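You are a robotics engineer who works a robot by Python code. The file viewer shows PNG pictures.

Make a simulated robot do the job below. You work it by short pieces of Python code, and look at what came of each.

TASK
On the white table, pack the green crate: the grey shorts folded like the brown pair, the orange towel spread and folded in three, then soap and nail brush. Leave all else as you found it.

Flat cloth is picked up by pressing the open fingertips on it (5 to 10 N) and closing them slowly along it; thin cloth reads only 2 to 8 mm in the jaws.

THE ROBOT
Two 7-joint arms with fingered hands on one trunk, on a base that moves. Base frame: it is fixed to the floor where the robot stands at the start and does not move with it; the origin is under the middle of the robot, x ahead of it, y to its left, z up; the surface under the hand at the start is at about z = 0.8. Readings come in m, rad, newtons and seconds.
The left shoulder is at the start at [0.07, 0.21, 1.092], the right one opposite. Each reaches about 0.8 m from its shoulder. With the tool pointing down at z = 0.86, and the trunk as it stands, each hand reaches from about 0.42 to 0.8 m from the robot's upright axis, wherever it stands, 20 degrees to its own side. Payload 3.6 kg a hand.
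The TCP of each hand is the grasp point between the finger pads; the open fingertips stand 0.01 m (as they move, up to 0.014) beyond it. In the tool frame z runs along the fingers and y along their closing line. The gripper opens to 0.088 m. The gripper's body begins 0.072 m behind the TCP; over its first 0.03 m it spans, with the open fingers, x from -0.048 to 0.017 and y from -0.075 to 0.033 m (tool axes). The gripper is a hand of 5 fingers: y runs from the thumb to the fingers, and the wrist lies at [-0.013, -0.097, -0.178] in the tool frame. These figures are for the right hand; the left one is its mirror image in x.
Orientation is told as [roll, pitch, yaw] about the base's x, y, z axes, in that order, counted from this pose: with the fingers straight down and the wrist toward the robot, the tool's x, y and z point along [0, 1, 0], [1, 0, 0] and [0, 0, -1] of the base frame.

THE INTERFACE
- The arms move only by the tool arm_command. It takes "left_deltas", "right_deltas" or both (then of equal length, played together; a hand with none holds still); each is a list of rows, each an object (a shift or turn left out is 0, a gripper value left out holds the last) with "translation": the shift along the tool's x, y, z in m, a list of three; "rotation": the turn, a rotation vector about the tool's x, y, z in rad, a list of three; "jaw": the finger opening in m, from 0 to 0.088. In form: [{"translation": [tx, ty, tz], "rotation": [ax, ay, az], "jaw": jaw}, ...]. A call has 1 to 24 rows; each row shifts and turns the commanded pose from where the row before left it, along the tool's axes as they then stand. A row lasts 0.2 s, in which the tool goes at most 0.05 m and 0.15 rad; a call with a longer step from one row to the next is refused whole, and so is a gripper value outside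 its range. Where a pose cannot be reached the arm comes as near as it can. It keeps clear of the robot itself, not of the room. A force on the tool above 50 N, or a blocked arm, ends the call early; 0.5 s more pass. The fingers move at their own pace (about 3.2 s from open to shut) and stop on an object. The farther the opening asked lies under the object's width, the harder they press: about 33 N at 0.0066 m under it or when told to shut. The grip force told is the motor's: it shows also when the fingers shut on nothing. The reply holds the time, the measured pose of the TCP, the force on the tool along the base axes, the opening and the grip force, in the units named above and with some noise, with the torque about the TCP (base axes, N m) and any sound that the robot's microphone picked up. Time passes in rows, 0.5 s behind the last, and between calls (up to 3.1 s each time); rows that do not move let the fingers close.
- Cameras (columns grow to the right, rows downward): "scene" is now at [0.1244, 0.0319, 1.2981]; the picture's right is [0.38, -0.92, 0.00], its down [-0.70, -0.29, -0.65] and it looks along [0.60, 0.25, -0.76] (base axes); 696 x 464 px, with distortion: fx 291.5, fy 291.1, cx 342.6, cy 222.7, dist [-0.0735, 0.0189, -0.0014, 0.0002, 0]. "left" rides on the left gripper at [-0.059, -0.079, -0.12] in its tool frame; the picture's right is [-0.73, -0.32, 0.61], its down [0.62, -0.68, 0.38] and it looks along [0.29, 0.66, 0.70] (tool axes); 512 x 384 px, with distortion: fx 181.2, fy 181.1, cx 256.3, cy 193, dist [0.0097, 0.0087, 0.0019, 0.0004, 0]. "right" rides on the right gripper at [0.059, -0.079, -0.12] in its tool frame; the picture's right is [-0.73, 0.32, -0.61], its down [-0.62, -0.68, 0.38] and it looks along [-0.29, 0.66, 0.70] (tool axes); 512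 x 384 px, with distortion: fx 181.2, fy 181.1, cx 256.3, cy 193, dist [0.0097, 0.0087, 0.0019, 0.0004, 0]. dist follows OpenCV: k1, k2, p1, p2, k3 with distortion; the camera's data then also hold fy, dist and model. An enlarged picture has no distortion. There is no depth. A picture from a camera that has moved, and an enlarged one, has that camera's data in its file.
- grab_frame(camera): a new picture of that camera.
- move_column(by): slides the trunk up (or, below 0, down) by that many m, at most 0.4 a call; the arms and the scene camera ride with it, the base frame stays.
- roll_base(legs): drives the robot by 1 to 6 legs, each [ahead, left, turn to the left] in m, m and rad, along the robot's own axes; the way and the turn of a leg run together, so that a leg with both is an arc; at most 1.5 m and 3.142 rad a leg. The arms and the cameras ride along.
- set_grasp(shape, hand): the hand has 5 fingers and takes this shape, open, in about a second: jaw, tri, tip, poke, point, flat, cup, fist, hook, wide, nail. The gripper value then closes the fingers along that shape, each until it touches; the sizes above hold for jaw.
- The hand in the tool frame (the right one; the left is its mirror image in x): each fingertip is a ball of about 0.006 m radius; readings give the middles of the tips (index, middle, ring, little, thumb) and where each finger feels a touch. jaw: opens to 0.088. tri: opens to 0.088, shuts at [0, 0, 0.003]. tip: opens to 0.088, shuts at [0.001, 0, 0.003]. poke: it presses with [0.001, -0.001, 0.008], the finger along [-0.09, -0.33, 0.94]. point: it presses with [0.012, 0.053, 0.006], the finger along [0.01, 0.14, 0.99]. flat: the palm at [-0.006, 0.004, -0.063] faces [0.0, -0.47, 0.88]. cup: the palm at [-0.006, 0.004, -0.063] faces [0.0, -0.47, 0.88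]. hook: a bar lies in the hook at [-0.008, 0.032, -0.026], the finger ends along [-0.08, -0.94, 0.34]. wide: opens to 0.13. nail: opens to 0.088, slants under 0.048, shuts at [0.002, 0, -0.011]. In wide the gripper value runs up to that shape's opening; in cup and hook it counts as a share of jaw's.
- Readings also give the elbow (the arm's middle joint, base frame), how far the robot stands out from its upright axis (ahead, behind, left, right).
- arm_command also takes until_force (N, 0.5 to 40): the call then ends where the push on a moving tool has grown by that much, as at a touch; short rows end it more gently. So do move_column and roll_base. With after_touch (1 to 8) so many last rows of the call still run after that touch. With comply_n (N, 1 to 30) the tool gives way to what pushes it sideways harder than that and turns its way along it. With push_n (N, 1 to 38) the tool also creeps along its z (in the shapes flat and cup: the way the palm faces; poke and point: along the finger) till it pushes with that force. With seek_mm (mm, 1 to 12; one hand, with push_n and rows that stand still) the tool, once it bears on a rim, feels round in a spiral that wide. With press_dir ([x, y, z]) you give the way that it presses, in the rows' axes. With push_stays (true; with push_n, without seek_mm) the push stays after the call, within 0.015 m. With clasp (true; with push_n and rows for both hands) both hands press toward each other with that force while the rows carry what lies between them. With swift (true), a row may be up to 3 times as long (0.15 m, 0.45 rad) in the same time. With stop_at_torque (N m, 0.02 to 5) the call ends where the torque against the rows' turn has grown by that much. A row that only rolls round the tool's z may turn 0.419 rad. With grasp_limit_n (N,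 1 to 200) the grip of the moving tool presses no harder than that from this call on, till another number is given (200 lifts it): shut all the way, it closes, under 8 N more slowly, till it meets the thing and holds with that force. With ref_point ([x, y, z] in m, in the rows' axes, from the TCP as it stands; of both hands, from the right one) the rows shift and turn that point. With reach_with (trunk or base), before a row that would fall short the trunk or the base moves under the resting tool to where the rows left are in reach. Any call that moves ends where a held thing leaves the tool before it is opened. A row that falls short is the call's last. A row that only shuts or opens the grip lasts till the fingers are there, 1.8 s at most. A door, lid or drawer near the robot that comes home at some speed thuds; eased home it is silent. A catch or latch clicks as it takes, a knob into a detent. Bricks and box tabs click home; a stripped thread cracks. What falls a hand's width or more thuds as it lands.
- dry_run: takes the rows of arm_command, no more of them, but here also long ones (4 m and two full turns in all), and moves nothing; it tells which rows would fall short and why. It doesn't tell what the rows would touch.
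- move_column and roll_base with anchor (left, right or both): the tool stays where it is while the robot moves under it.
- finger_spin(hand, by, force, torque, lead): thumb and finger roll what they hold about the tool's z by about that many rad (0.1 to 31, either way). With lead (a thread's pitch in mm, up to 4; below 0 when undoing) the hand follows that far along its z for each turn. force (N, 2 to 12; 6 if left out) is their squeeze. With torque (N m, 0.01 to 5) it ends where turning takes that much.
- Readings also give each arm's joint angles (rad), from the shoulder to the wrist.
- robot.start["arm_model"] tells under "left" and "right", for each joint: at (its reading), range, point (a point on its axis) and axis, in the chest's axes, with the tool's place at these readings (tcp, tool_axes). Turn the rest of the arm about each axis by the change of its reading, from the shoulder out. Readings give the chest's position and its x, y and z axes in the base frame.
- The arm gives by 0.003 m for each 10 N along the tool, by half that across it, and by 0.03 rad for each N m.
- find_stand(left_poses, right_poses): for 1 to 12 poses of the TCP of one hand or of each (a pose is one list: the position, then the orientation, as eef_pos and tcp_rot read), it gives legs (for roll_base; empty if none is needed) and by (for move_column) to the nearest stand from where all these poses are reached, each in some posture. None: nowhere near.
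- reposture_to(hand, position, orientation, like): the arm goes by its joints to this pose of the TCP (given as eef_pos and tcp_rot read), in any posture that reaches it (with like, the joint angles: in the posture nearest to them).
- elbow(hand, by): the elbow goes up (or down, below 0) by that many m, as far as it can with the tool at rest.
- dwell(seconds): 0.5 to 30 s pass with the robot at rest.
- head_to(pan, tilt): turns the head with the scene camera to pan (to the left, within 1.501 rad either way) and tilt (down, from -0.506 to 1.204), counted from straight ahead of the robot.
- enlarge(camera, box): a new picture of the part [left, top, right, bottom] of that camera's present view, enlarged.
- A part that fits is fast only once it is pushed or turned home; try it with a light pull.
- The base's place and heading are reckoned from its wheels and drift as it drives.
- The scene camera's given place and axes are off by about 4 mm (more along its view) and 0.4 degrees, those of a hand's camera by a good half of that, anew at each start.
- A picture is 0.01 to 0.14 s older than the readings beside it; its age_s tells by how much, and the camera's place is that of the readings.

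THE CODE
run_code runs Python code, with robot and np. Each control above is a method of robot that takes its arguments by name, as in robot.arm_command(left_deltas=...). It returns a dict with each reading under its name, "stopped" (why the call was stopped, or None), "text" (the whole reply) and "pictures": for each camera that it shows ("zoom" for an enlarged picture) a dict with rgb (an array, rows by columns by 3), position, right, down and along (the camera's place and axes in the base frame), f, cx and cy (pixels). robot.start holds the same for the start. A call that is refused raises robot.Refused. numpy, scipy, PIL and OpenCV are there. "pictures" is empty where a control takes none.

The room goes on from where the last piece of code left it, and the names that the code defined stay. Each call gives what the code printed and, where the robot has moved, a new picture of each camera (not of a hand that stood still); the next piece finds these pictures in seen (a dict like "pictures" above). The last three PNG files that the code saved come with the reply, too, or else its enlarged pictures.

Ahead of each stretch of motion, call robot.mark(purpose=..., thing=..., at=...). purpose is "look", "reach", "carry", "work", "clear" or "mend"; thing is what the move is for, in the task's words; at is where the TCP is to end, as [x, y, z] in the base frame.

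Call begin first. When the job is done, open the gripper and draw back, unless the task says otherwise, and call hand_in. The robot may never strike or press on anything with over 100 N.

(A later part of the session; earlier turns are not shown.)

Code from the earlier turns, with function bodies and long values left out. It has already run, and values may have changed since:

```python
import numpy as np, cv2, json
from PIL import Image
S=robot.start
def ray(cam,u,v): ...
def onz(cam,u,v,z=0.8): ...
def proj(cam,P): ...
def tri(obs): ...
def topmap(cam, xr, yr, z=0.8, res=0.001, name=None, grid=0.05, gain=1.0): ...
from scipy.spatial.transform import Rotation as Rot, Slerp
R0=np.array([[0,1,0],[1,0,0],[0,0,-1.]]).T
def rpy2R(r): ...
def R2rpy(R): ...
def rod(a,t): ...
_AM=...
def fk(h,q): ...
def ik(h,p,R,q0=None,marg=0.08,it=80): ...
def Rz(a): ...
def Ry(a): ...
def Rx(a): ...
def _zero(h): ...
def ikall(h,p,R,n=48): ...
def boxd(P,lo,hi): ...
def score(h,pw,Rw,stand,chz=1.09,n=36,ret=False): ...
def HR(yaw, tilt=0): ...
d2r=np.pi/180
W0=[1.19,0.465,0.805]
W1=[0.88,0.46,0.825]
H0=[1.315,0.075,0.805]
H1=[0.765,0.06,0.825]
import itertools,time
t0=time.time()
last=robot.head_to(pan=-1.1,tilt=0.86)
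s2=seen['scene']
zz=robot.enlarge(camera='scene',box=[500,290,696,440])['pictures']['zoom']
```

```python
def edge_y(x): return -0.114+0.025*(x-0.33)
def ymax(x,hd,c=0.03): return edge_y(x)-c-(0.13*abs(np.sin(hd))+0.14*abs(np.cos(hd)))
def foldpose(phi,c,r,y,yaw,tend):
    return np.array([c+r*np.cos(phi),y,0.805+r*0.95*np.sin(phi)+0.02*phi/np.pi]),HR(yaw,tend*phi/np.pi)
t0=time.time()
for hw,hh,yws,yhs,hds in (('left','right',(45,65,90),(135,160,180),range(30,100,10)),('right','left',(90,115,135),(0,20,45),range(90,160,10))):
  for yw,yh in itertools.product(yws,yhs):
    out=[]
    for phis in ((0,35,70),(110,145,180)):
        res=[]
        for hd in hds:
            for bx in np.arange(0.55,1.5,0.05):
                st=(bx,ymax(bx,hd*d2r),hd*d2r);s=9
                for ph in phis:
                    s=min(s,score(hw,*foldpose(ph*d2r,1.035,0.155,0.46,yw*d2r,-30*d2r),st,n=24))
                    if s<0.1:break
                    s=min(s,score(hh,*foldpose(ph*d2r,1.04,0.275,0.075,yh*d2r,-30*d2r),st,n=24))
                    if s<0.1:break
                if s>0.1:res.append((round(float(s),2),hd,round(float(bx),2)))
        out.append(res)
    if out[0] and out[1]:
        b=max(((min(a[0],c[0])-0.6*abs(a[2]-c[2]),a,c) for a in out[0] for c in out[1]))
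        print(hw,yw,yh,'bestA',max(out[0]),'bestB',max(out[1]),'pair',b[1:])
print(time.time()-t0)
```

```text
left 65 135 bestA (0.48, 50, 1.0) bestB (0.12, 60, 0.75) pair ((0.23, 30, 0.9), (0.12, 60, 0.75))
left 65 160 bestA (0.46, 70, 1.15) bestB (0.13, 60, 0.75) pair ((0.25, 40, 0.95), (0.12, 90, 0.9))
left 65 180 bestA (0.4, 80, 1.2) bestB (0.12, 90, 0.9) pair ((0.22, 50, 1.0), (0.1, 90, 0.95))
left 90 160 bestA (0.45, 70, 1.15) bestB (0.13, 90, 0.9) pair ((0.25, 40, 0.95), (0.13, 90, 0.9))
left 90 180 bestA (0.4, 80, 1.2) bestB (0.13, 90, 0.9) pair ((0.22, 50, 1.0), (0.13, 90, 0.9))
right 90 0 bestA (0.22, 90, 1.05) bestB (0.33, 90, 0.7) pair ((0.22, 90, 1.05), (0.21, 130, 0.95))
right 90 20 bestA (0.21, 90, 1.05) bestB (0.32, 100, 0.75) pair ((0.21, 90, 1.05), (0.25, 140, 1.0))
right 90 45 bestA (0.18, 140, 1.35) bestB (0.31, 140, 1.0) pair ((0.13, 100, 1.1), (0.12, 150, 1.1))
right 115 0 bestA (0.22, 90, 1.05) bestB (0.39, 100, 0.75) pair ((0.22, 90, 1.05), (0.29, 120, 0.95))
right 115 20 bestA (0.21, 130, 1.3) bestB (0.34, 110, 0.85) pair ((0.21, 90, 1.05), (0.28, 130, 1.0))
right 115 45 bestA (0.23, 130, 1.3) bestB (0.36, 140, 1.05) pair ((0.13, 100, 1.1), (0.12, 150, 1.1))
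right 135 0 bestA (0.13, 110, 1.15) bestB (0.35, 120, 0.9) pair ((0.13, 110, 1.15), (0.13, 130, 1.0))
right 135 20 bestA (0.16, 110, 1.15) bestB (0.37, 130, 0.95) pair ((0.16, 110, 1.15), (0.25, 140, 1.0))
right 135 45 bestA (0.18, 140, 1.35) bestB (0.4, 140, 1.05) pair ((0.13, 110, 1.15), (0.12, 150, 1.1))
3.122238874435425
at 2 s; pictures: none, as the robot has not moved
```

```python
def pose(h,st=None):
    st=st or last
    return np.array(st[h+'_eef_pos'],float),rpy2R(st[h+'_tcp_rot'])
def rowto(p0,Ra,p1,Rb,jaw=None):
    d={'translation':(Ra.T@(np.array(p1)-p0)).tolist(),'rotation':Rot.from_matrix(Ra.T@Rb).as_rotvec().tolist()}
    if jaw is not None:d['jaw']=float(jaw)
    return d
def dry(h,ps):
    p,R=pose(h);rows=[]
    for P,Q in ps: rows.append(rowto(p,R,P,Q));p,R=np.array(P,float),Q
    return robot.dry_run(**{h+'_deltas':rows})['text']
# left hand, fingers pointing to the right and down, swept in below the chest
for zz_ in (0.78,0.70):
  for y in (0.2,0.14,0.08,0.02):
    Q=rpy2R([0,0,-np.pi/2]);P=[0.05,y,zz_]
    print(zz_,y,round(score('left',P,Q,(0,0,0)),2),robot.find_stand(left_poses=[P+[0,0,-np.pi/2]])['text'].replace('\n',' '))
  for x in (0.26,0.2,0.14,0.08):
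    Q=rpy2R([0,0,-2.2]);P=[x,0.02,zz_]
    print(zz_,'x',x,round(score('left',P,Q,(0,0,0)),2),robot.find_stand(left_poses=[P+[0,0,-2.2]])['text'].replace('\n',' '))
Q=rpy2R([0,0,-np.pi/2])
print(dry('left',[([0.3,0.3,0.78],Q)]+[([0.05,y,0.75],Q) for y in (0.25,0.2,0.15,0.1,0.05,0.0)]))
```

```text
0.78 0.2 -0.29 legs: [] by: 0.1
0.78 0.14 -0.38 legs: [] by: 0.2
0.78 0.08 -0.37 legs: [] by: 0.2
0.78 0.02 -0.48 legs: [] by: 0.1
0.78 x 0.26 0.27 legs: [] by: 0.0
0.78 x 0.2 0.09 legs: [] by: 0.0
0.78 x 0.14 -0.06 legs: [] by: 0.1
0.78 x 0.08 -0.34 legs: [] by: 0.1
0.7 0.2 -0.04 legs: [] by: 0.1
0.7 0.14 -0.1 legs: [] by: 0.1
0.7 0.08 -0.18 legs: [] by: 0.1
0.7 0.02 -0.48 legs: [] by: 0.1
0.7 x 0.26 0.44 legs: [] by: 0.0
0.7 x 0.2 0.27 legs: [] by: 0.0
0.7 x 0.14 0.14 legs: [] by: 0.0
0.7 x 0.08 -0.34 legs: [] by: 0.0
left hand would fall short: row 2, 3, 4, 5, 6, 7 (row 2: joint 4 at its end (1 is at the shoulder); short by 0.112 m and 0.0 rad; the last pose is in reach with the trunk moved by 0.05 m; with reach_with the robot looks for a place from which the rows are in reach)
left fingertips at the last pose, as now bent (base frame): [[0.045, -0.049, 0.747], [0.059, -0.05, 0.746], [0.073, -0.051, 0.749], [0.086, -0.049, 0.765], [0.05, 0.05, 0.748]]
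at 2 s; pictures: scene
```

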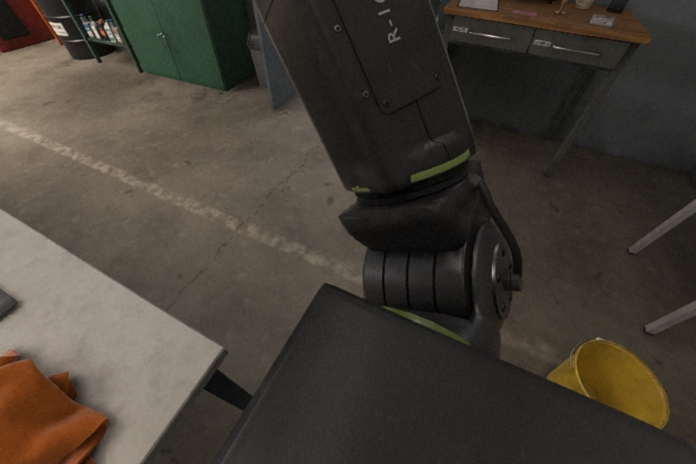

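```python
for x in (0.05,0.0,-0.04,-0.08,-0.12,-0.16,-0.2):
    print('x',x,robot.find_stand(left_poses=[[x,0.0,0.66,0,0,-np.pi/2]])['text'].replace('\n',' '))
# horizontal hand pointing right, under the chest
for x in (0.05,-0.03,-0.08,-0.13):
  for zz_ in (0.75,0.8,0.85,0.9,0.95):
    Q=Rz(-np.pi/2)@Ry(-1.0)@R0
    print(x,zz_,robot.find_stand(left_poses=[[x,0.05,zz_]+R2rpy(Q).tolist()])['text'].replace('\n',' '))
Q=Rz(-np.pi/2)@Ry(-1.0)@R0
for zz_ in (0.7,0.76,0.82):
  print(dry('left',[([0.3,0.3,zz_],Q),([0.05,0.2,zz_],Q),([0.05,0.1,zz_],Q),([0.05,0.0,zz_],Q),([0.0,0.0,zz_],Q),([-0.05,0.0,zz_],Q),([-0.1,0.0,zz_],Q),([-0.15,0.0,zz_],Q)]))
```

```text
x 0.05 legs: [] by: 0.0
x 0.0 legs: [[-0.075, 0.0, 0.0]] by: 0.0
x -0.04 legs: [[-0.075, 0.0, 0.0]] by: 0.0
x -0.08 legs: [[-0.075, -0.075, 0.0]] by: 0.0
x -0.12 legs: [[-0.15, 0.0, 0.0]] by: 0.0
x -0.16 legs: [[0.075, 0.0, 0.0]] by: 0.0
x -0.2 legs: [[0.075, 0.0, 0.0]] by: 0.0
0.05 0.75 legs: [] by: 0.0
0.05 0.8 legs: [] by: 0.0
0.05 0.85 legs: [] by: 0.1
0.05 0.9 legs: [] by: 0.1
0.05 0.95 legs: [] by: 0.2
-0.03 0.75 legs: [] by: 0.0
-0.03 0.8 legs: [] by: 0.0
-0.03 0.85 legs: [] by: 0.0
-0.03 0.9 legs: [] by: 0.1
-0.03 0.95 legs: [] by: 0.1
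-0.08 0.75 legs: [[-0.075, 0.0, 0.0]] by: 0.0
-0.08 0.8 legs: [[-0.075, 0.0, 0.0]] by: 0.0
-0.08 0.85 legs: [[-0.075, -0.075, 0.0]] by: 0.0
-0.08 0.9 legs: [[-0.075, 0.0, 0.0]] by: 0.1
-0.08 0.95 legs: [[0.0, -0.15, 0.0]] by: 0.0
-0.13 0.75 legs: [[0.0, -0.15, 0.0]] by: 0.0
-0.13 0.8 legs: [[0.0, -0.15, 0.0]] by: 0.0
-0.13 0.85 legs: [[0.0, -0.15, 0.0]] by: 0.0
-0.13 0.9 legs: [[0.075, 0.0, 0.0]] by: 0.0
-0.13 0.95 legs: [[0.075, 0.0, 0.0]] by: 0.0
left hand would fall short: row 1, 2, 3, 4, 5, 6, 7, 8 (row 1: joint 3, 5 at its end (1 is at the shoulder); short by 0.123 m and 0.593 rad; no clear posture reaches the last pose from here; it does with the base 0.1 m ahead and 0.0 to the left; with reach_with the robot looks for a place from which the rows are in reach)
left fingertips at the last pose, as now bent (base frame): [[-0.155, -0.028, 0.738], [-0.141, -0.03, 0.739], [-0.127, -0.027, 0.74], [-0.114, -0.013, 0.747], [-0.15, 0.026, 0.656]]
left hand would fall short: row 1, 2, 3, 4, 5, 6, 7, 8 (row 1: joint 3, 5 at its end (1 is at the shoulder); short by 0.085 m and 0.471 rad; no clear posture reaches the last pose from here; it does with the base 0.1 m ahead and 0.0 to the left; with reach_with the robot looks for a place from which the rows are in reach)
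left fingertips at the last pose, as now bent (base frame): [[-0.155, -0.029, 0.798], [-0.141, -0.03, 0.799], [-0.127, -0.027, 0.8], [-0.114, -0.013, 0.807], [-0.15, 0.026, 0.716]]
left hand would fall short: row 1, 2, 3, 4, 5, 6, 7, 8 (row 1: joint 3, 5 at its end (1 is at the shoulder); short by 0.05 m and 0.332 rad; no clear posture reaches the last pose from here; it does with the base 0.1 m ahead and 0.0 to the left; with reach_with the robot looks for a place from which the rows are in reach)
left fingertips at the last pose, as now bent (base frame): [[-0.156, -0.029, 0.858], [-0.142, -0.03, 0.859], [-0.128, -0.028, 0.86], [-0.115, -0.013, 0.867], [-0.15, 0.026, 0.776]]
at 2 s; pictures: scene
```

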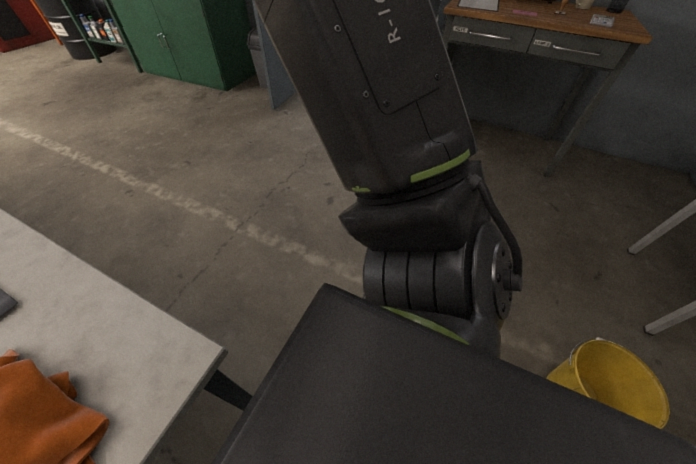

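```python
def cands(h,pw,Rw,stand,chz,n=24,th=0.05):
    bx,by,hd=stand;Rb=Rz(hd)
    p=Rb.T@(np.array(pw)-[bx,by,chz]);R=Rb.T@Rw
    qs,E,W=ikall(h,p,R,n)
    if len(qs)==0:return None
    rng=_AM[h]['rng'];m=np.minimum(qs-rng[:,0],rng[:,1]-qs);m[:,3]=np.minimum(rng[3,1]-qs[:,3],qs[:,3]-0.25);m=m.min(1)
    lo=np.array([-0.2,-0.14,-0.17]);hi=np.array([0.13,0.14,0.06])
    cl=np.min([boxd(E+(W-E)*t,lo,hi) for t in (0,0.33,0.66,1)],0)-0.06
    m=np.minimum(np.minimum(m,cl*8),(E[:,2]+chz-0.92)*5)
    k=np.argsort(-m)[:5];k=k[m[k]>th]
    if len(k)==0:return None
    Sh=np.array([0.068,0.21 if h=='left' else -0.21,0]);t=np.linspace(0,1,5)[:,None]
    return [(m[i],qs[i],np.vstack([Sh+(E[i]-Sh)*t,E[i]+(W-E[i])*t,W+(p-W)*t])) for i in k]
def pairscore(pl,pr,stand,chz):
    a=cands('left',*pl,stand,chz)
    if a is None:return -1
    b=cands('right',*pr,stand,chz)
    if b is None:return -1
    return max(min(x[0],y[0],(np.linalg.norm(x[2][:,None]-y[2][None],axis=2).min()-0.13)*6) for x in a for y in b)
def legclear(st):
    o=[]
    for L in ((0.40,-0.06),(2.03,-0.02)):
        d=Rz(st[2]).T@np.array([L[0]-st[0],L[1]-st[1],0]);o.append(boxd(d[:2],np.array([-.27,-.27]),np.array([.27,.27]))-0.03)
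    return min(o)
t0=time.time();chz=1.12
for hw,yws,yhs,hds in (('left',(20,45,90),(90,135,180),range(15,100,15)),('right',(90,135,160),(0,45,90),range(90,180,15))):
  for yw,yh in itertools.product(yws,yhs):
    out=[]
    for phis in ((0,65),(180,115)):
        res=[]
        for hd in hds:
          for dy in (0.10,0.17,0.24):
            for bx in np.arange(0.5,1.7,0.05):
                st=(bx,edge_y(bx)-dy,hd*d2r);s=9
                if legclear(st)<0.04:continue
                for ph in phis:
                    a=foldpose(ph*d2r,1.035,0.155,0.46,yw*d2r,-30*d2r);b=foldpose(ph*d2r,1.04,0.275,0.075,yh*d2r,-30*d2r)
                    s=min(s,pairscore(*((a,b) if hw=='left' else (b,a)),st,chz))
                    if s<0.1:break
                if s>0.1:res.append((round(float(s),2),hd,round(float(bx),2),dy))
        out.append(res)
    if out[0] and out[1]:
        b=max(((min(a[0],c[0])-0.6*abs(a[2]-c[2])-2*abs(a[3]-c[3])-0.01*abs(a[1]-c[1]),a,c) for a in out[0] for c in out[1]))
        print(hw,yw,yh,'bestA',max(out[0]),'bestB',max(out[1]),'pair',b[1:])
print(time.time()-t0)
```

```text
left 20 135 bestA (0.55, 30, 0.9, 0.1) bestB (0.11, 60, 0.75, 0.17) pair ((0.32, 60, 1.05, 0.17), (0.11, 60, 0.75, 0.17))
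left 20 180 bestA (0.47, 60, 1.1, 0.1) bestB (0.26, 75, 0.8, 0.1) pair ((0.23, 75, 1.05, 0.1), (0.26, 75, 0.8, 0.1))
left 45 135 bestA (0.62, 45, 0.95, 0.17) bestB (0.19, 60, 0.7, 0.17) pair ((0.42, 60, 1.0, 0.17), (0.19, 60, 0.7, 0.17))
left 45 180 bestA (0.48, 75, 1.2, 0.17) bestB (0.26, 75, 0.8, 0.1) pair ((0.22, 75, 1.0, 0.1), (0.26, 75, 0.8, 0.1))
left 90 135 bestA (0.43, 60, 1.05, 0.17) bestB (0.19, 60, 0.7, 0.17) pair ((0.42, 60, 1.0, 0.17), (0.19, 60, 0.7, 0.17))
left 90 180 bestA (0.48, 75, 1.2, 0.17) bestB (0.26, 75, 0.8, 0.1) pair ((0.22, 75, 1.0, 0.1), (0.26, 75, 0.8, 0.1))
right 90 0 bestA (0.26, 105, 1.15, 0.17) bestB (0.3, 105, 0.85, 0.17) pair ((0.26, 105, 1.15, 0.17), (0.3, 105, 0.85, 0.17))
right 90 45 bestA (0.25, 165, 1.5, 0.1) bestB (0.3, 150, 1.05, 0.17) pair ((0.16, 120, 1.2, 0.17), (0.17, 120, 1.0, 0.17))
right 90 90 bestA (0.19, 165, 1.5, 0.1) bestB (0.3, 150, 1.05, 0.17) pair ((0.19, 165, 1.5, 0.1), (0.21, 165, 1.2, 0.1))
right 135 0 bestA (0.43, 120, 1.3, 0.17) bestB (0.36, 120, 0.95, 0.17) pair ((0.34, 120, 1.25, 0.1), (0.33, 120, 1.0, 0.1))
right 135 45 bestA (0.41, 135, 1.4, 0.17) bestB (0.4, 150, 1.05, 0.17) pair ((0.41, 135, 1.4, 0.17), (0.39, 135, 1.0, 0.17))
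right 135 90 bestA (0.46, 165, 1.6, 0.1) bestB (0.43, 150, 1.15, 0.17) pair ((0.46, 165, 1.6, 0.1), (0.4, 165, 1.2, 0.1))
right 160 0 bestA (0.41, 120, 1.35, 0.1) bestB (0.37, 120, 1.0, 0.1) pair ((0.34, 120, 1.25, 0.1), (0.37, 120, 1.0, 0.1))
right 160 45 bestA (0.43, 150, 1.5, 0.1) bestB (0.39, 135, 0.95, 0.17) pair ((0.35, 135, 1.4, 0.1), (0.36, 135, 1.15, 0.1))
right 160 90 bestA (0.4, 165, 1.6, 0.1) bestB (0.42, 165, 1.15, 0.1) pair ((0.4, 165, 1.55, 0.1), (0.41, 165, 1.2, 0.1))
7.0160908699035645
at 2 s; pictures: none, as the robot has not moved
```

```python
def base(st=None): return np.array((st or last)['robot x, y, heading'],float)
def legs_to(pts,cur=None):
    cur=base() if cur is None else np.array(cur,float);L=[]
    for t in pts:
        t=np.array(t,float);th=(t[2]-cur[2]+np.pi)%(2*np.pi)-np.pi
        d=Rz(cur[2]+th/2).T@np.r_[t[:2]-cur[:2],0]
        k=1 if abs(th)<1e-6 else (th/2)/np.sin(th/2)
        L.append([float(d[0]*k),float(d[1]*k),float(th)]);cur=t
    return L
def show(st=None):
    st=st or last
    print('t',st['time'],'stopped',st['stopped'],'base',st['robot x, y, heading'],'chest',st['chest position'])
    for h in ('left','right'):
        print(' ',h,st[h+'_eef_pos'],st[h+'_tcp_rot'],'F',st[h+'_wrist_force'],'gap',st[h+'_finger_gap'],st[h+'_gripper_force'],'q',st[h+'_joint angles'])
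    known=('time','left_','right_','trunk','robot x','stands','chest','head pan')
    for l in st['text'].split('\n'):
        if not l.startswith(known) or 'touch' in l or 'mean' in l: print('  >',l)
robot.mark(purpose='reach',thing='grey shorts',at=[1.3,0.08,1.0])
last=robot.head_to(pan=-0.1,tilt=0.95)
L=legs_to([(0.02,-0.40,0),(0.47,-0.55,0),(1.33,-0.50,115*d2r)]);print(L)
last=robot.roll_base(legs=L);show()
```

```text
[[0.017801298533333336, -0.4025911664499995, 0.0009999999999998899], [0.44999999999999996, -0.15000000000000002, 0.0], [0.6000114613866282, -0.8310982659605105, 2.0071286397934784]]
t 14.3 stopped None base [1.3407, -0.4836, 2.055] chest [1.3378, -0.4806, 1.0915]
  left [0.7852, -0.3544, 1.0479] [-0.002, 0.0, 2.056] F [-0.1, 0.0, 1.0] gap 0.0877 0.0 q [0.801, 2.115, -0.604, 2.149, 1.864, -0.956, 0.272]
  right [1.1209, -0.0598, 1.1339] [0.004, 0.002, 2.054] F [-0.4, 0.1, -0.2] gap 0.0877 0.1 q [2.571, 0.304, -2.018, 1.77, -1.283, 1.189, -1.805]
  > cut short: leg 3
at 14 s; pictures: scene, right, left
```

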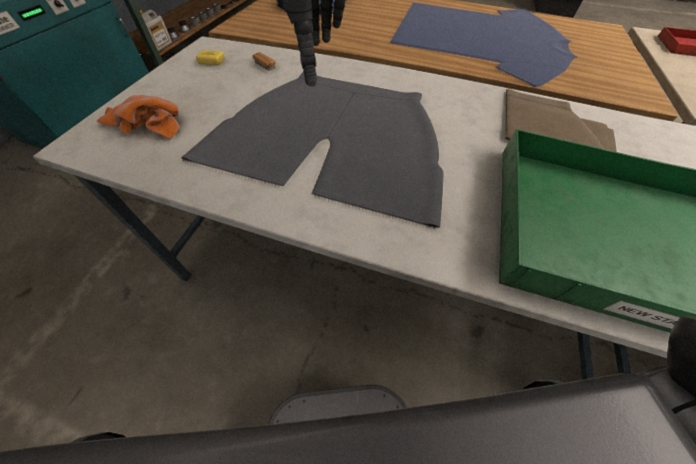

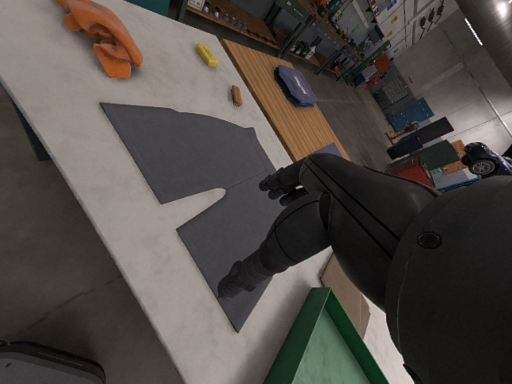

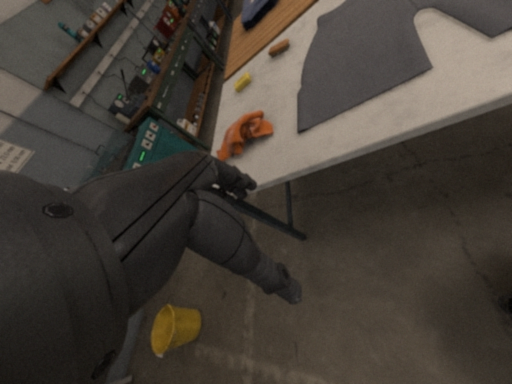

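```python
s3=seen['scene'];r3c=seen['right'];l3c=seen['left']
topmap(s3,(0.25,2.15),(-0.2,0.8),z=0.805,res=0.002,grid=0.1,name='a.png',gain=1.3)
print('table corner',tri([(s3,34,156),(l3c,255,188)]),onz(s3,34,156,0.8))
print('legs',onz(s3,186,279,0).round(3),[onz(s3,u,v,0).round(3) for u,v in [(586,375),(625,372)]],[onz(s3,u,v,0.12).round(3) for u,v in [(586,375),(583,335),(625,372)]])
print('hemFo',tri([(s3,440,227),(r3c,238,332)]));print('hemFi',tri([(s3,312,193),(r3c,176,229),(l3c,491,36)]))
print('hemNi',tri([(s3,285,185),(r3c,162,204),(l3c,431,69)]));print('hemNo',tri([(s3,182,158),(r3c,99,103),(l3c,298,132)]))
zb=robot.enlarge(camera='scene',box=[490,75,630,168])['pictures']['zoom']
Image.fromarray(np.clip(zb['rgb']*1.7,0,255).astype(np.uint8)).save('b.png')
zs=robot.enlarge(camera='scene',box=[170,55,460,245])['pictures']['zoom']
Image.fromarray(np.clip(zs['rgb']*1.7,0,255).astype(np.uint8)).save('c.png')
```

```text
table corner (array([ 0.71720941, -0.25566479,  0.9923386 ]), [0.0168, 0.0168]) [ 0.31117903 -0.1549287   0.8       ]
legs [ 0.362 -0.118  0.   ] [array([2.168, 0.145, 0.   ]), array([2.327, 0.217, 0.   ])] [array([2.086, 0.098, 0.12 ]), array([2.083, 0.254, 0.12 ]), array([2.231, 0.163, 0.12 ])]
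hemFo (array([1.34513376, 0.01912096, 0.80436476]), [0.0006, 0.0006])
hemFi (array([1.06513231e+00, 7.27383846e-04, 8.09766830e-01]), [0.0021, 0.0023, 0.0013])
hemNi (array([0.99597578, 0.00160662, 0.80357357]), [0.0009, 0.0027, 0.003])
hemNo (array([ 0.72259934, -0.01889088,  0.81622747]), [0.0044, 0.0039, 0.0019])
at 14 s; pictures: a.png, b.png, c.png
```

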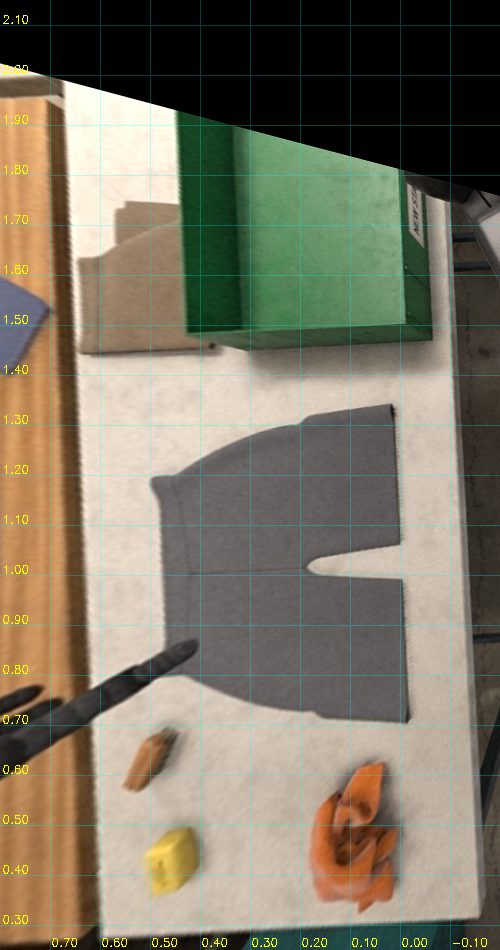

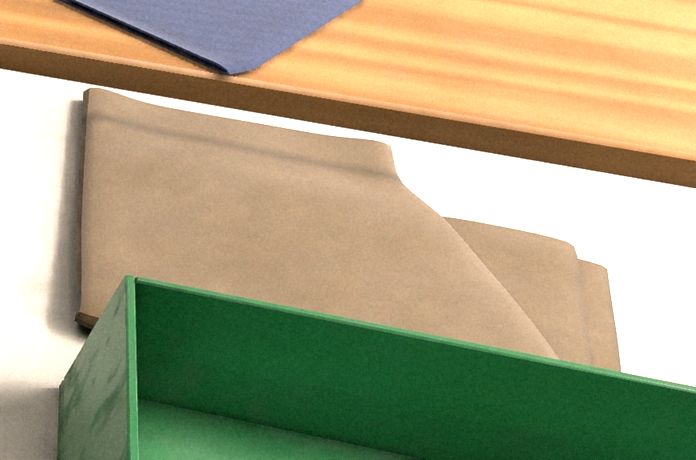

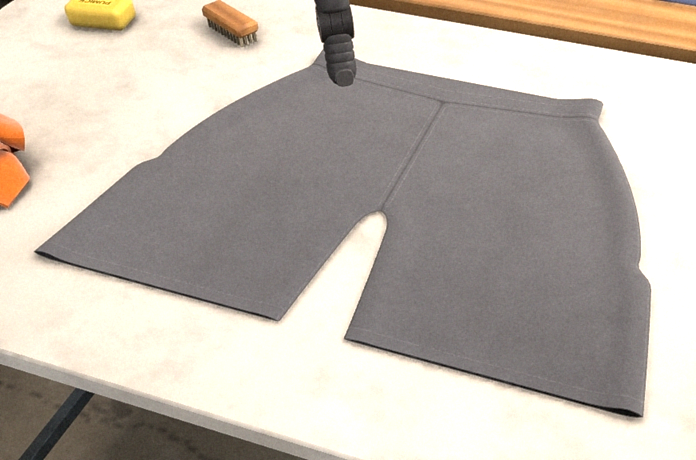

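```python
def edge_y(x): return -0.155+0.0415*(x-0.311)
print([onz(s3,u,v,0.8).round(3) for u,v in [(200,208),(400,271),(600,330)]])
def foldway(D,yw,yh,tw,th):
    # returns list of (stand index, waist pose, hem pose)
    cw,ch=1.005,1.022;rw,rh=0.135,0.25;d=D/2
    hw=np.sqrt(rw**2-d**2)*0.97;hh=hw+0.115
    P=[(0,rw,0,rh,0,0),(0,(rw+d)/2+0.008,hw*0.55,(rh+d)/2+0.03,hh*0.6,0.15),(0,d,hw,d,hh,0.35),(1,-d,hw,-d,hh,0.35),(1,-(rw+d)/2,hw*0.65,-(rh+d)/2-0.03,hh*0.6,0.7),(1,-rw+0.005,0.025,-rh+0.01,0.025,1)]
    return [(k,(np.array([cw+a,0.455,0.81+b]),HR(yw,tw*f)),(np.array([ch+c,0.055,0.81+e]),HR(yh,th*f))) for k,a,b,c,e,f in P]
res=[];t0=time.time()
for tw in (-30,-45):
 for D in (0.2,):
  for yw,yh in ((150,10),(165,10),(180,10),(165,25),(150,25)):
    wy=foldway(D,yw*d2r,yh*d2r,tw*d2r,-30*d2r);best=(-1,)
    for chz in (1.09,1.16):
     for hd in range(105,150,8):
      for dy in (0.07,0.11):
       for bx in np.arange(1.1,1.45,0.035):
        s=9
        for k,a,b in (wy[5],wy[0],wy[2],wy[1],wy[4]):
            x=bx-D*k;s=min(s,pairscore(b,a,(x,edge_y(bx)-dy,hd*d2r),chz))
            if s<=max(best[0],0.05):break
        if s>max(best[0],0.05):best=(round(float(s),2),chz,hd,dy,round(float(bx),3))
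    print(tw,D,yw,yh,best)
print(time.time()-t0)
```

```text
[array([ 0.852, -0.126,  0.8  ]), array([ 1.295, -0.106,  0.8  ]), array([ 1.65 , -0.087,  0.8  ])]
-30 0.2 150 10 (0.34, 1.09, 129, 0.11, 1.275)
-30 0.2 165 10 (0.34, 1.16, 129, 0.11, 1.24)
-30 0.2 180 10 (0.31, 1.16, 129, 0.07, 1.275)
-30 0.2 165 25 (0.35, 1.16, 129, 0.11, 1.24)
-30 0.2 150 25 (0.36, 1.16, 129, 0.11, 1.275)
-45 0.2 150 10 (0.24, 1.16, 121, 0.11, 1.17)
-45 0.2 165 10 (0.24, 1.16, 129, 0.11, 1.205)
-45 0.2 180 10 (0.22, 1.16, 145, 0.07, 1.275)
-45 0.2 165 25 (0.28, 1.16, 145, 0.07, 1.31)
-45 0.2 150 25 (0.28, 1.16, 137, 0.11, 1.275)
2.798607587814331
at 14 s; pictures: none, as the robot has not moved
```

```python
def xf(p,Q,frm,to,dz=0):
    # pose given in the world with the robot at 'frm' -> same robot-relative pose with the robot at 'to'
    T=Rz(to[2]-frm[2]);return T@(np.array(p)-[frm[0],frm[1],0])+[to[0],to[1],-dz],T@Q
def dry2(pl=None,pr=None):
    kw={}
    for h,ps in (('left',pl),('right',pr)):
        if ps is None:continue
        p,R=pose(h);rows=[]
        for P,Q in ps: rows.append(rowto(p,R,P,Q));p,R=np.array(P,float),Q
        kw[h+'_deltas']=rows
    t=robot.dry_run(**kw)['text']
    return '\n'.join(l for l in t.split('\n') if 'fingertips' not in l)
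def up(pq,dz): return (pq[0]+[0,0,dz],pq[1])
for (bx,dy,hd,D,yw,yh,dz) in [(1.25,0.11,129,0.2,168,12,0.06),(1.29,0.11,132,0.23,165,20,0.06),(1.33,0.10,138,0.24,165,25,0.06),(1.29,0.11,132,0.23,165,20,0.0)]:
    A=np.array([bx,edge_y(bx)-dy,hd*d2r]);B=A-[D,0,0]
    wy=foldway(D,yw*d2r,yh*d2r,-38*d2r,-30*d2r)
    print([round(float(pairscore(b,a,(A,B)[k],1.09+dz)),2) for k,a,b in wy])
    pl=[xf(*up(wy[0][2],0.12),A,base(),dz)]+[xf(*b,(A,B)[k],base(),dz) for k,a,b in wy]
    pr=[xf(*up(wy[0][1],0.12),A,base(),dz)]+[xf(*a,(A,B)[k],base(),dz) for k,a,b in wy]
    print(bx,hd,dry2(pl,pr))
```

```text
[0.37, 0.47, 0.44, 0.44, 0.34, 0.1]
1.25 129 left hand would fall short: row 1, 2, 3, 4 (row 1: joint 4 at its end (1 is at the shoulder); short by 0.514 m and 1.571 rad; another posture of the arm reaches the last pose; with reach_with the robot looks for a place from which the rows are in reach)
right hand would fall short: row 1, 2, 3, 4, 5, 6, 7 (row 1: joint 7 at its end (1 is at the shoulder); short by 0.104 m and 0.157 rad; another posture of the arm reaches the last pose; with reach_with the robot looks for a place from which the rows are in reach)
[0.44, 0.43, 0.44, 0.44, 0.39, 0.29]
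1.29 132 left hand would fall short: row 1, 2, 3, 4 (row 1: joint 4 at its end (1 is at the shoulder); short by 0.488 m and 1.466 rad; another posture of the arm reaches the last pose; with reach_with the robot looks for a place from which the rows are in reach)
right hand would fall short: row 1, 2, 3, 4, 5, 6, 7 (row 1: joint 7 at its end (1 is at the shoulder); short by 0.082 m and 0.105 rad; another posture of the arm reaches the last pose; with reach_with the robot looks for a place from which the rows are in reach)
[0.46, 0.43, 0.49, 0.49, 0.43, 0.3]
1.33 138 left hand would fall short: row 1, 2, 3, 4 (row 1: joint 4 at its end (1 is at the shoulder); short by 0.475 m and 1.466 rad; another posture of the arm reaches the last pose; with reach_with the robot looks for a place from which the rows are in reach)
right hand would fall short: row 1, 2, 3, 4, 5, 6, 7 (row 1: joint 7 at its end (1 is at the shoulder); short by 0.057 m and 0.087 rad; another posture of the arm reaches the last pose; with reach_with the robot looks for a place from which the rows are in reach)
[0.39, 0.41, 0.41, 0.41, 0.3, 0.26]
1.29 132 left hand would fall short: row 1, 2, 3, 4 (row 1: joint 4 at its end (1 is at the shoulder); short by 0.466 m and 1.431 rad; another posture of the arm reaches the last pose; with reach_with the robot looks for a place from which the rows are in reach)
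right hand would fall short: row 1, 2, 3, 4, 5, 6, 7 (row 1: joint 7 at its end (1 is at the shoulder); short by 0.079 m and 0.122 rad; another posture of the arm reaches the last pose; with reach_with the robot looks for a place from which the rows are in reach)
at 14 s; pictures: scene
```

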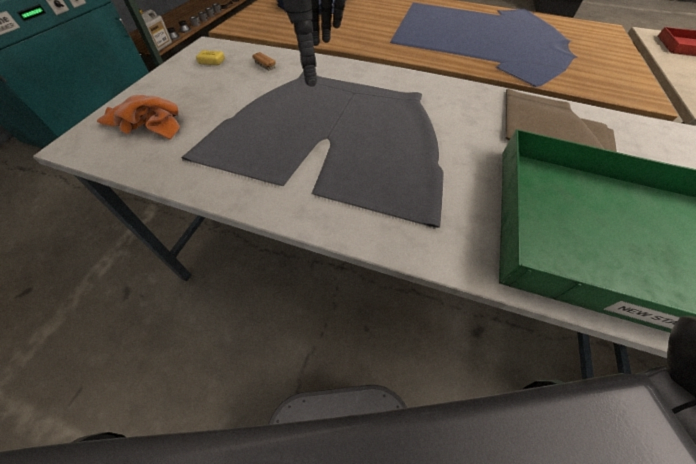

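```python
def allsol(h,pw,Rw,stand,chz,n=72):
    bx,by,hd=stand;Rb=Rz(hd)
    p=Rb.T@(np.array(pw)-[bx,by,chz]);R=Rb.T@Rw
    qs,E,W=ikall(h,p,R,n)
    if len(qs)==0:return qs,np.zeros(0),E
    rng=_AM[h]['rng'];m=np.minimum(qs-rng[:,0],rng[:,1]-qs);m[:,3]=np.minimum(rng[3,1]-qs[:,3],qs[:,3]-0.25);m=m.min(1)
    lo=np.array([-0.2,-0.14,-0.17]);hi=np.array([0.13,0.14,0.06])
    cl=np.min([boxd(E+(W-E)*t,lo,hi) for t in (0,0.33,0.66,1)],0)-0.06
    m=np.minimum(np.minimum(m,cl*8),(E[:,2]+chz-0.9)*5)
    k=m>-0.3
    return qs[k],m[k],E[k]
def interp(a,b,n):
    sl=Slerp([0,1],Rot.from_matrix([a[1],b[1]]))
    return [(np.array(a[0])+(np.array(b[0])-a[0])*t,sl(t).as_matrix()) for t in np.linspace(0,1,n+1)[1:]]
def dp(h,seq,chz,q0=None,verbose=True,step=0.45):
    # seq: list of (pos,R,stand); robot-relative interpolation
    rel=[xf(p,Q,st,(0,0,0)) for p,Q,st in seq];dense=[rel[0]];idx=[0]
    for a,b in zip(rel,rel[1:]):
        n=max(1,int(np.ceil(max(np.linalg.norm(b[0]-a[0])/0.03,Rot.from_matrix(a[1].T@b[1]).magnitude()/0.1))))
        dense+=interp(a,b,n);idx.append(len(dense)-1)
    sols=[allsol(h,p,Q,(0,0,0),chz) for p,Q in dense]
    if any(len(s[0])==0 for s in sols):
        if verbose:print(h,'unreachable at',[i for i,s in enumerate(sols) if len(s[0])==0],idx)
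        return None
    cst=lambda m:np.exp(-8*np.minimum(m,0.6))
    c=cst(sols[0][1])
    if q0 is not None:c=c+1e3*(np.abs(sols[0][0]-q0).max(1)>0.2)
    bk=[]
    for s0,s1 in zip(sols,sols[1:]):
        dq=np.abs(s1[0][:,None]-s0[0][None]);T=c[None]+0.1*(dq**2).sum(2)+1e3*(dq.max(2)>step)
        j=T.argmin(1);bk.append(j);c=T.min(1)+cst(s1[1])
    i=c.argmin();tot=c[i];path=[i]
    for j in bk[::-1]:path.append(j[path[-1]])
    path=path[::-1];ms=[s[1][i] for s,i in zip(sols,path)]
    if verbose:
        print(h,'cost',round(tot,1),'min margin',round(min(ms),2))
        for k in idx:print('  ',sols[k][0][path[k]].round(2),round(ms[k],2),sols[k][2][path[k]].round(2))
    return [sols[k][0][path[k]] for k in idx],min(ms),tot
bx,dy,hd,D,yw,yh,dz=(1.30,0.11,134,0.23,165,20,0.05)
A=np.array([bx,edge_y(bx)-dy,hd*d2r]);B=A-[D,0,0]
wy=foldway(D,yw*d2r,yh*d2r,-38*d2r,-30*d2r)
sl_=[(*up(wy[0][2],0.10),A)]+[(*b,(A,B)[k]) for k,a,b in wy]
sr_=[(*up(wy[0][1],0.10),A)]+[(*a,(A,B)[k]) for k,a,b in wy]
dp('left',sl_,1.09+dz);dp('right',sr_,1.09+dz)
print('from present postures')
pl0=pose('left');pr0=pose('right')
dp('left',[(*up(pl0,dz),base())]+[(*xf(np.array([0.42,0.15,1.0]),rpy2R([0,0,-1.0]),(0,0,0),A),A)]+sl_,1.09+dz,q0=last['left_joint angles'])
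dp('right',[(*up(pr0,dz),base())]+sr_,1.09+dz,q0=last['right_joint angles']);
```

```text
left cost 0.7 min margin 0.32
   [ 1.39  0.02 -1.62  2.03  1.37 -0.96  0.03] 0.42 [ 0.37  0.19 -0.06]
   [ 1.14  0.04 -1.74  1.92  1.16 -0.91 -0.09] 0.44 [ 0.35  0.19 -0.13]
   [ 1.38  0.17 -1.58  2.06  1.5  -0.91 -0.13] 0.45 [ 0.37  0.23 -0.06]
   [ 1.61  0.47 -1.58  2.03  2.08 -0.87 -0.58] 0.48 [0.36 0.32 0.01]
   [ 1.61  0.47 -1.58  2.03  2.08 -0.87 -0.58] 0.48 [0.36 0.32 0.01]
   [ 1.39  0.64 -1.61  1.77  2.35 -0.99 -1.16] 0.42 [ 0.33  0.37 -0.05]
   [ 1.19  0.59 -1.64  1.47  2.52 -1.1  -1.53] 0.32 [ 0.32  0.36 -0.1 ]
right cost 0.4 min margin 0.28
   [ 1.69  1.07 -1.91  1.36  1.91 -0.73 -0.39] 0.65 [ 0.24 -0.47  0.01]
   [ 1.39  1.   -1.81  1.24  1.93 -0.58 -0.52] 0.76 [ 0.25 -0.45 -0.04]
   [ 1.5   0.98 -1.82  1.27  1.8  -0.74 -0.37] 0.68 [ 0.26 -0.45 -0.02]
   [ 1.7   0.85 -2.04  1.19  1.86 -0.85 -0.3 ] 0.53 [ 0.29 -0.42  0.02]
   [ 1.7   0.85 -2.04  1.19  1.86 -0.85 -0.3 ] 0.53 [ 0.29 -0.42  0.02]
   [ 1.67  0.63 -2.14  0.96  1.89 -0.99 -0.31] 0.42 [ 0.33 -0.37  0.01]
   [ 1.58  0.4  -2.24  0.65  1.97 -1.14 -0.4 ] 0.28 [ 0.36 -0.31 -0.01]
from present postures
left cost 5.3 min margin 0.11
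   [ 0.82  2.08 -0.6   2.13  1.84 -1.    0.28] 0.39 [-0.01  0.49  0.11]
   [ 1.38  1.15 -1.21  2.24  1.57 -1.12  0.09] 0.27 [ 0.22  0.48 -0.02]
   [ 1.39  0.02 -1.62  2.03  1.37 -0.96  0.03] 0.42 [ 0.37  0.19 -0.06]
   [ 1.14  0.04 -1.74  1.92  1.16 -0.91 -0.09] 0.44 [ 0.35  0.19 -0.13]
   [ 1.38  0.17 -1.58  2.06  1.5  -0.91 -0.13] 0.45 [ 0.37  0.23 -0.06]
   [ 1.61  0.47 -1.58  2.03  2.08 -0.87 -0.58] 0.48 [0.36 0.32 0.01]
   [ 1.61  0.47 -1.58  2.03  2.08 -0.87 -0.58] 0.48 [0.36 0.32 0.01]
   [ 1.39  0.64 -1.61  1.77  2.35 -0.99 -1.16] 0.42 [ 0.33  0.37 -0.05]
   [ 1.19  0.59 -1.64  1.47  2.52 -1.1  -1.53] 0.32 [ 0.32  0.36 -0.1 ]
right cost 1001.0 min margin 0.28
   [ 2.63  0.26 -2.1   1.74  1.93 -1.12  1.3 ] 0.3 [ 0.23 -0.27  0.26]
   [ 1.69  1.07 -1.91  1.36  1.91 -0.73 -0.39] 0.65 [ 0.24 -0.47  0.01]
   [ 1.39  1.   -1.81  1.24  1.93 -0.58 -0.52] 0.76 [ 0.25 -0.45 -0.04]
   [ 1.5   0.98 -1.82  1.27  1.8  -0.74 -0.37] 0.68 [ 0.26 -0.45 -0.02]
   [ 1.7   0.85 -2.04  1.19  1.86 -0.85 -0.3 ] 0.53 [ 0.29 -0.42  0.02]
   [ 1.7   0.85 -2.04  1.19  1.86 -0.85 -0.3 ] 0.53 [ 0.29 -0.42  0.02]
   [ 1.67  0.63 -2.14  0.96  1.89 -0.99 -0.31] 0.42 [ 0.33 -0.37  0.01]
   [ 1.58  0.4  -2.24  0.65  1.97 -1.14 -0.4 ] 0.28 [ 0.36 -0.31 -0.01]
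at 14 s; pictures: none, as the robot has not moved
```

```python
robot.mark(purpose='reach',thing='grey shorts',at=[1.17,0.455,0.92])
last=robot.move_column(by=0.05)
L=legs_to([A]);print(L)
last=robot.roll_base(legs=L);show()
```

```text
[[0.23509331881671064, -0.11948158814050931, 0.2837411976724016]]
t 18.0 stopped None base [1.2959, -0.2304, 2.332] chest [1.2949, -0.2234, 1.1412]
  left [0.7289, -0.2541, 1.0975] [-0.002, 0.0, 2.335] F [-0.4, -0.1, 0.3] gap 0.0877 0.0 q [0.801, 2.114, -0.602, 2.149, 1.862, -0.958, 0.274]
  right [0.9706, 0.122, 1.1832] [0.003, 0.003, 2.333] F [-0.4, -0.7, 0.4] gap 0.0877 0.1 q [2.573, 0.304, -2.021, 1.768, -1.281, 1.187, -1.808]
at 18 s; pictures: scene, right, left
```

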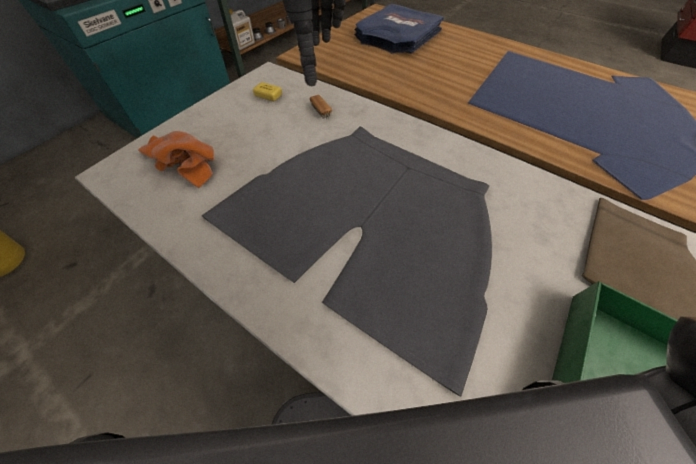

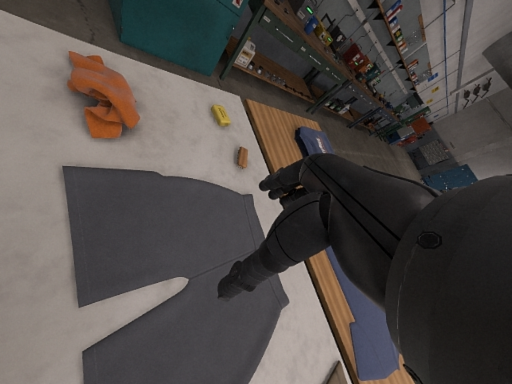

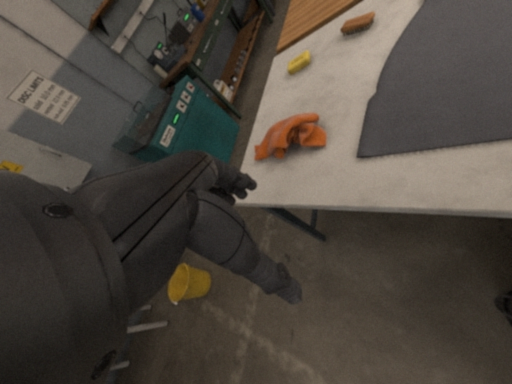

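```python
s4=seen['scene'];r4=seen['right'];l4=seen['left']
print('hemNo',tri([(s4,202,216),(r4,62,166),(l4,358,157)]))
print('hemNi',tri([(s4,295,282),(r4,79,306)]));print('hemFi',tri([(s4,323,302),(r4,82,352)]))
print('crotch',tri([(s4,360,227),(r4,188,280)]));print('waistN',tri([(s4,360,127),(r4,251,194)]));print('waistF',tri([(s4,489,184),(r4,289,302)]))
zs=robot.enlarge(camera='scene',box=[150,110,560,410])['pictures']['zoom']
topmap(zs,(0.62,1.42),(-0.15,0.6),z=0.805,res=0.001,grid=0.05,name='a.png',gain=1.6)
topmap(r4,(0.62,1.42),(-0.15,0.6),z=0.805,res=0.001,grid=0.05,name='b.png',gain=1.4)
zt=robot.enlarge(camera='scene',box=[125,115,235,195])['pictures']['zoom']
Image.fromarray(np.clip(zt['rgb']*1.4,0,255).astype(np.uint8)).save('c.png')
```

```text
hemNo (array([ 0.71843223, -0.0155439 ,  0.81456838]), [0.0038, 0.0049, 0.0032])
hemNi (array([9.91321353e-01, 3.77353166e-04, 7.97018605e-01]), [0.0003, 0.0003])
hemFi (array([1.06328933, 0.00280011, 0.80011029]), [0.0003, 0.0003])
crotch (array([1.01874166, 0.18604147, 0.80665322]), [0.0018, 0.0018])
waistN (array([0.81571452, 0.46130323, 0.81958312]), [0.0007, 0.0007])
waistF (array([1.19781696, 0.48042842, 0.81685007]), [0.0011, 0.0011])
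at 18 s; pictures: a.png, b.png, c.png
```

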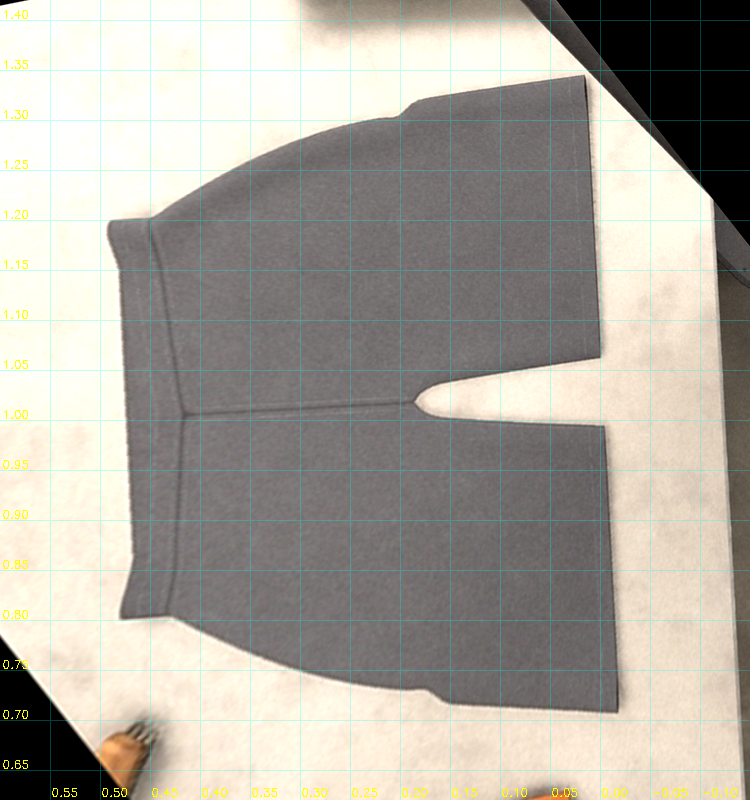

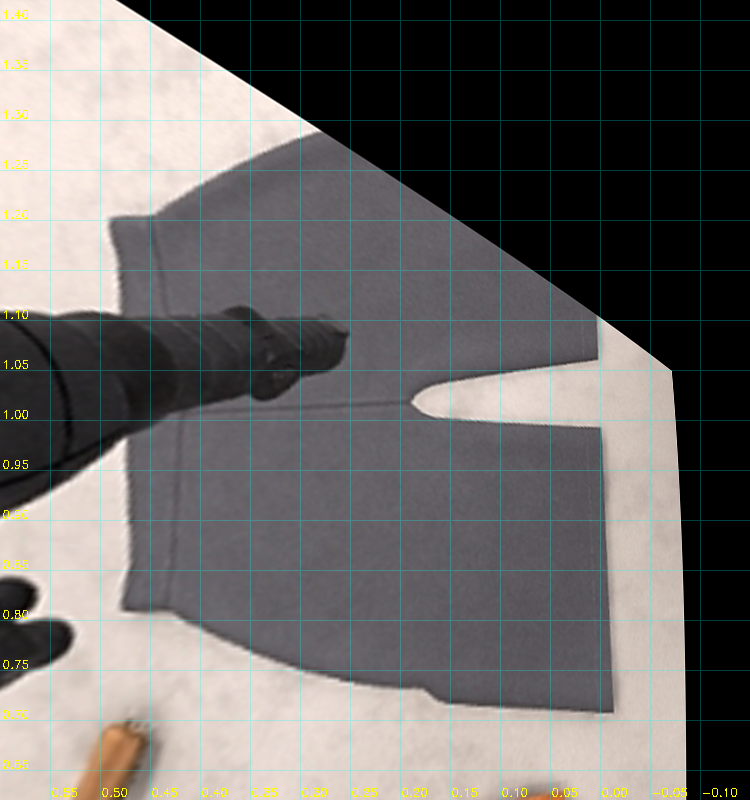

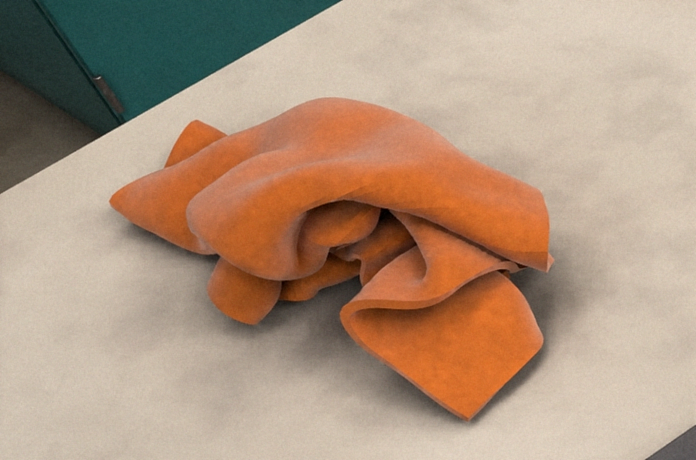

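```python
from scipy.interpolate import PchipInterpolator, CubicSpline
def plan(way,v=0.04,w=0.12,ease=True,nmin=1,start=None):
    # way: {hand:[(pos,R,jaw or None),...]} equal lengths; returns {hand:[(pos,R,jaw)...]} dense incl. start
    H=list(way);full={}
    for h in H:
        p,R=pose(h) if not start else start[h][:2];j=JAW[h];Lw=[(p,R,j)]
        for x in way[h]:
            j=x[2] if len(x)>2 and x[2] is not None else j
            Lw.append((np.array(x[0],float),x[1],j))
        full[h]=Lw
    n=len(full[H[0]]);s=[0]
    for i in range(1,n):
        s.append(s[-1]+max(1e-3,max(max(np.linalg.norm(full[h][i][0]-full[h][i-1][0])/v,Rot.from_matrix(full[h][i-1][1].T@full[h][i][1]).magnitude()/w) for h in H)))
    s=np.array(s);N=max(nmin,int(np.ceil(s[-1]+(1 if ease and s[-1]>2 else 0))))
    while True:
        if ease and N>=4:
            wt=np.ones(N);wt[0]=0.55;wt[-1]=0.45;t=np.r_[0,np.cumsum(wt)]/wt.sum()*s[-1]
        else:t=np.linspace(0,s[-1],N+1)
        t=np.clip(t,0,s[-1]);out={};ok=True
        for h in H:
            P=PchipInterpolator(s,np.array([x[0] for x in full[h]]))(t)
            Q=Slerp(s,Rot.from_matrix([x[1] for x in full[h]]))(t).as_matrix()
            J=np.interp(t,s,[x[2] for x in full[h]])
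            out[h]=list(zip(P,Q,J))
            for a,b in zip(out[h],out[h][1:]):
                if np.linalg.norm(b[0]-a[0])>0.0495 or Rot.from_matrix(a[1].T@b[1]).magnitude()>0.148:ok=False
        if ok:return out
        N+=1
JAW={'left':0.088,'right':0.088}
def torows(pl):
    return {h+'_deltas':[rowto(a[0],a[1],b[0],b[1],min(0.088,max(0,b[2])) if abs(b[2]-a[2])>1e-9 else None) for a,b in zip(L,L[1:])] for h,L in pl.items()}
def check(way,**k):
    pl=plan(way,**k);n=len(next(iter(pl.values())))-1
    if n>24:
        idx=np.unique(np.round(np.linspace(0,n,25)).astype(int));pl={h:[L[i] for i in idx] for h,L in pl.items()}
    t=robot.dry_run(**torows(pl))['text']
    t='\n'.join(l for l in t.split('\n') if 'fingertips' not in l);print(n,'rows:',t);return 'short' not in t
def go(way,v=0.04,w=0.12,ease=True,nmin=1,**kw):
    global last
    pl=plan(way,v,w,ease,nmin);rows=torows(pl);n=len(next(iter(rows.values())))
    k=int(np.ceil(n/24));cuts=np.round(np.linspace(0,n,k+1)).astype(int)
    for a,b in zip(cuts,cuts[1:]):
        last=robot.arm_command(**{key:r[a:b] for key,r in rows.items()},**kw)
        for h in pl:JAW[h]=float(pl[h][b][2])
        if last['stopped']:print('STOPPED',last['stopped']);break
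    for h in pl:
        e=np.linalg.norm(pose(h)[0]-pl[h][-1][0])
        if e>0.006:print(h,'off by',round(e,4))
    return last
def ydir(yaw): return np.array([np.cos(yaw),np.sin(yaw),0])
yw,yh=174*d2r,12*d2r;OP=0.056
Win=np.array([1.143,0.447,0]);Hin=np.array([1.281,0.052,0])   # inner tips
Wg=Win-ydir(yw)*(OP/2+0.006);Hg=Hin+ydir(yh)*(OP/2+0.006)
print(Wg,Hg)
robot.mark(purpose='reach',thing='grey shorts, far waist corner',at=(Wg+[0,0,0.815]).tolist())
last=robot.reposture_to(hand='right',position=(Wg+[0,0,0.92]).tolist(),orientation=[0,0,yw],like=[1.65,1.07,-1.9,1.36,1.91,-0.73,-0.39]);show()
b_=base()
mid1=xf(np.array([0.45,0.22,1.05]),rpy2R([0,0,-0.8]),(0,0,0),b_)
mid2=xf(np.array([0.37,-0.02,0.98]),rpy2R([0,0,-1.55]),(0,0,0),b_)
wayL=[mid1,mid2,(Hg+[0,0,0.90],HR(yh),OP),(Hg+[0,0,0.84],HR(yh),OP)]
check({'left':wayL})
```

```text
[1.17681374 0.44344603 0.        ] [1.31425702 0.059069   0.        ]
t 21.8 stopped None base [1.2959, -0.2304, 2.332] chest [1.2965, -0.2233, 1.1414]
  left [0.7302, -0.2544, 1.0982] [0.0, 0.0, 2.335] F [-0.6, 0.0, 0.8] gap 0.0877 0.1 q [0.803, 2.114, -0.606, 2.147, 1.864, -0.956, 0.272]
  right [1.1765, 0.4445, 0.919] [0.0, 0.002, 3.035] F [-0.8, -0.2, 0.0] gap 0.0878 0.0 q [1.585, 1.185, -1.731, 1.415, 1.965, -0.869, -0.632]
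24 rows: left hand would fall short: row 15, 16, 17, 18, 19, 20, 21, 22, 23, 24 (row 15: joint 1, 2 at its end (1 is at the shoulder); short by 0.012 m and 0.035 rad; another posture of the arm reaches the last pose; with reach_with the robot looks for a place from which the rows are in reach)
at 22 s; pictures: scene, right
```

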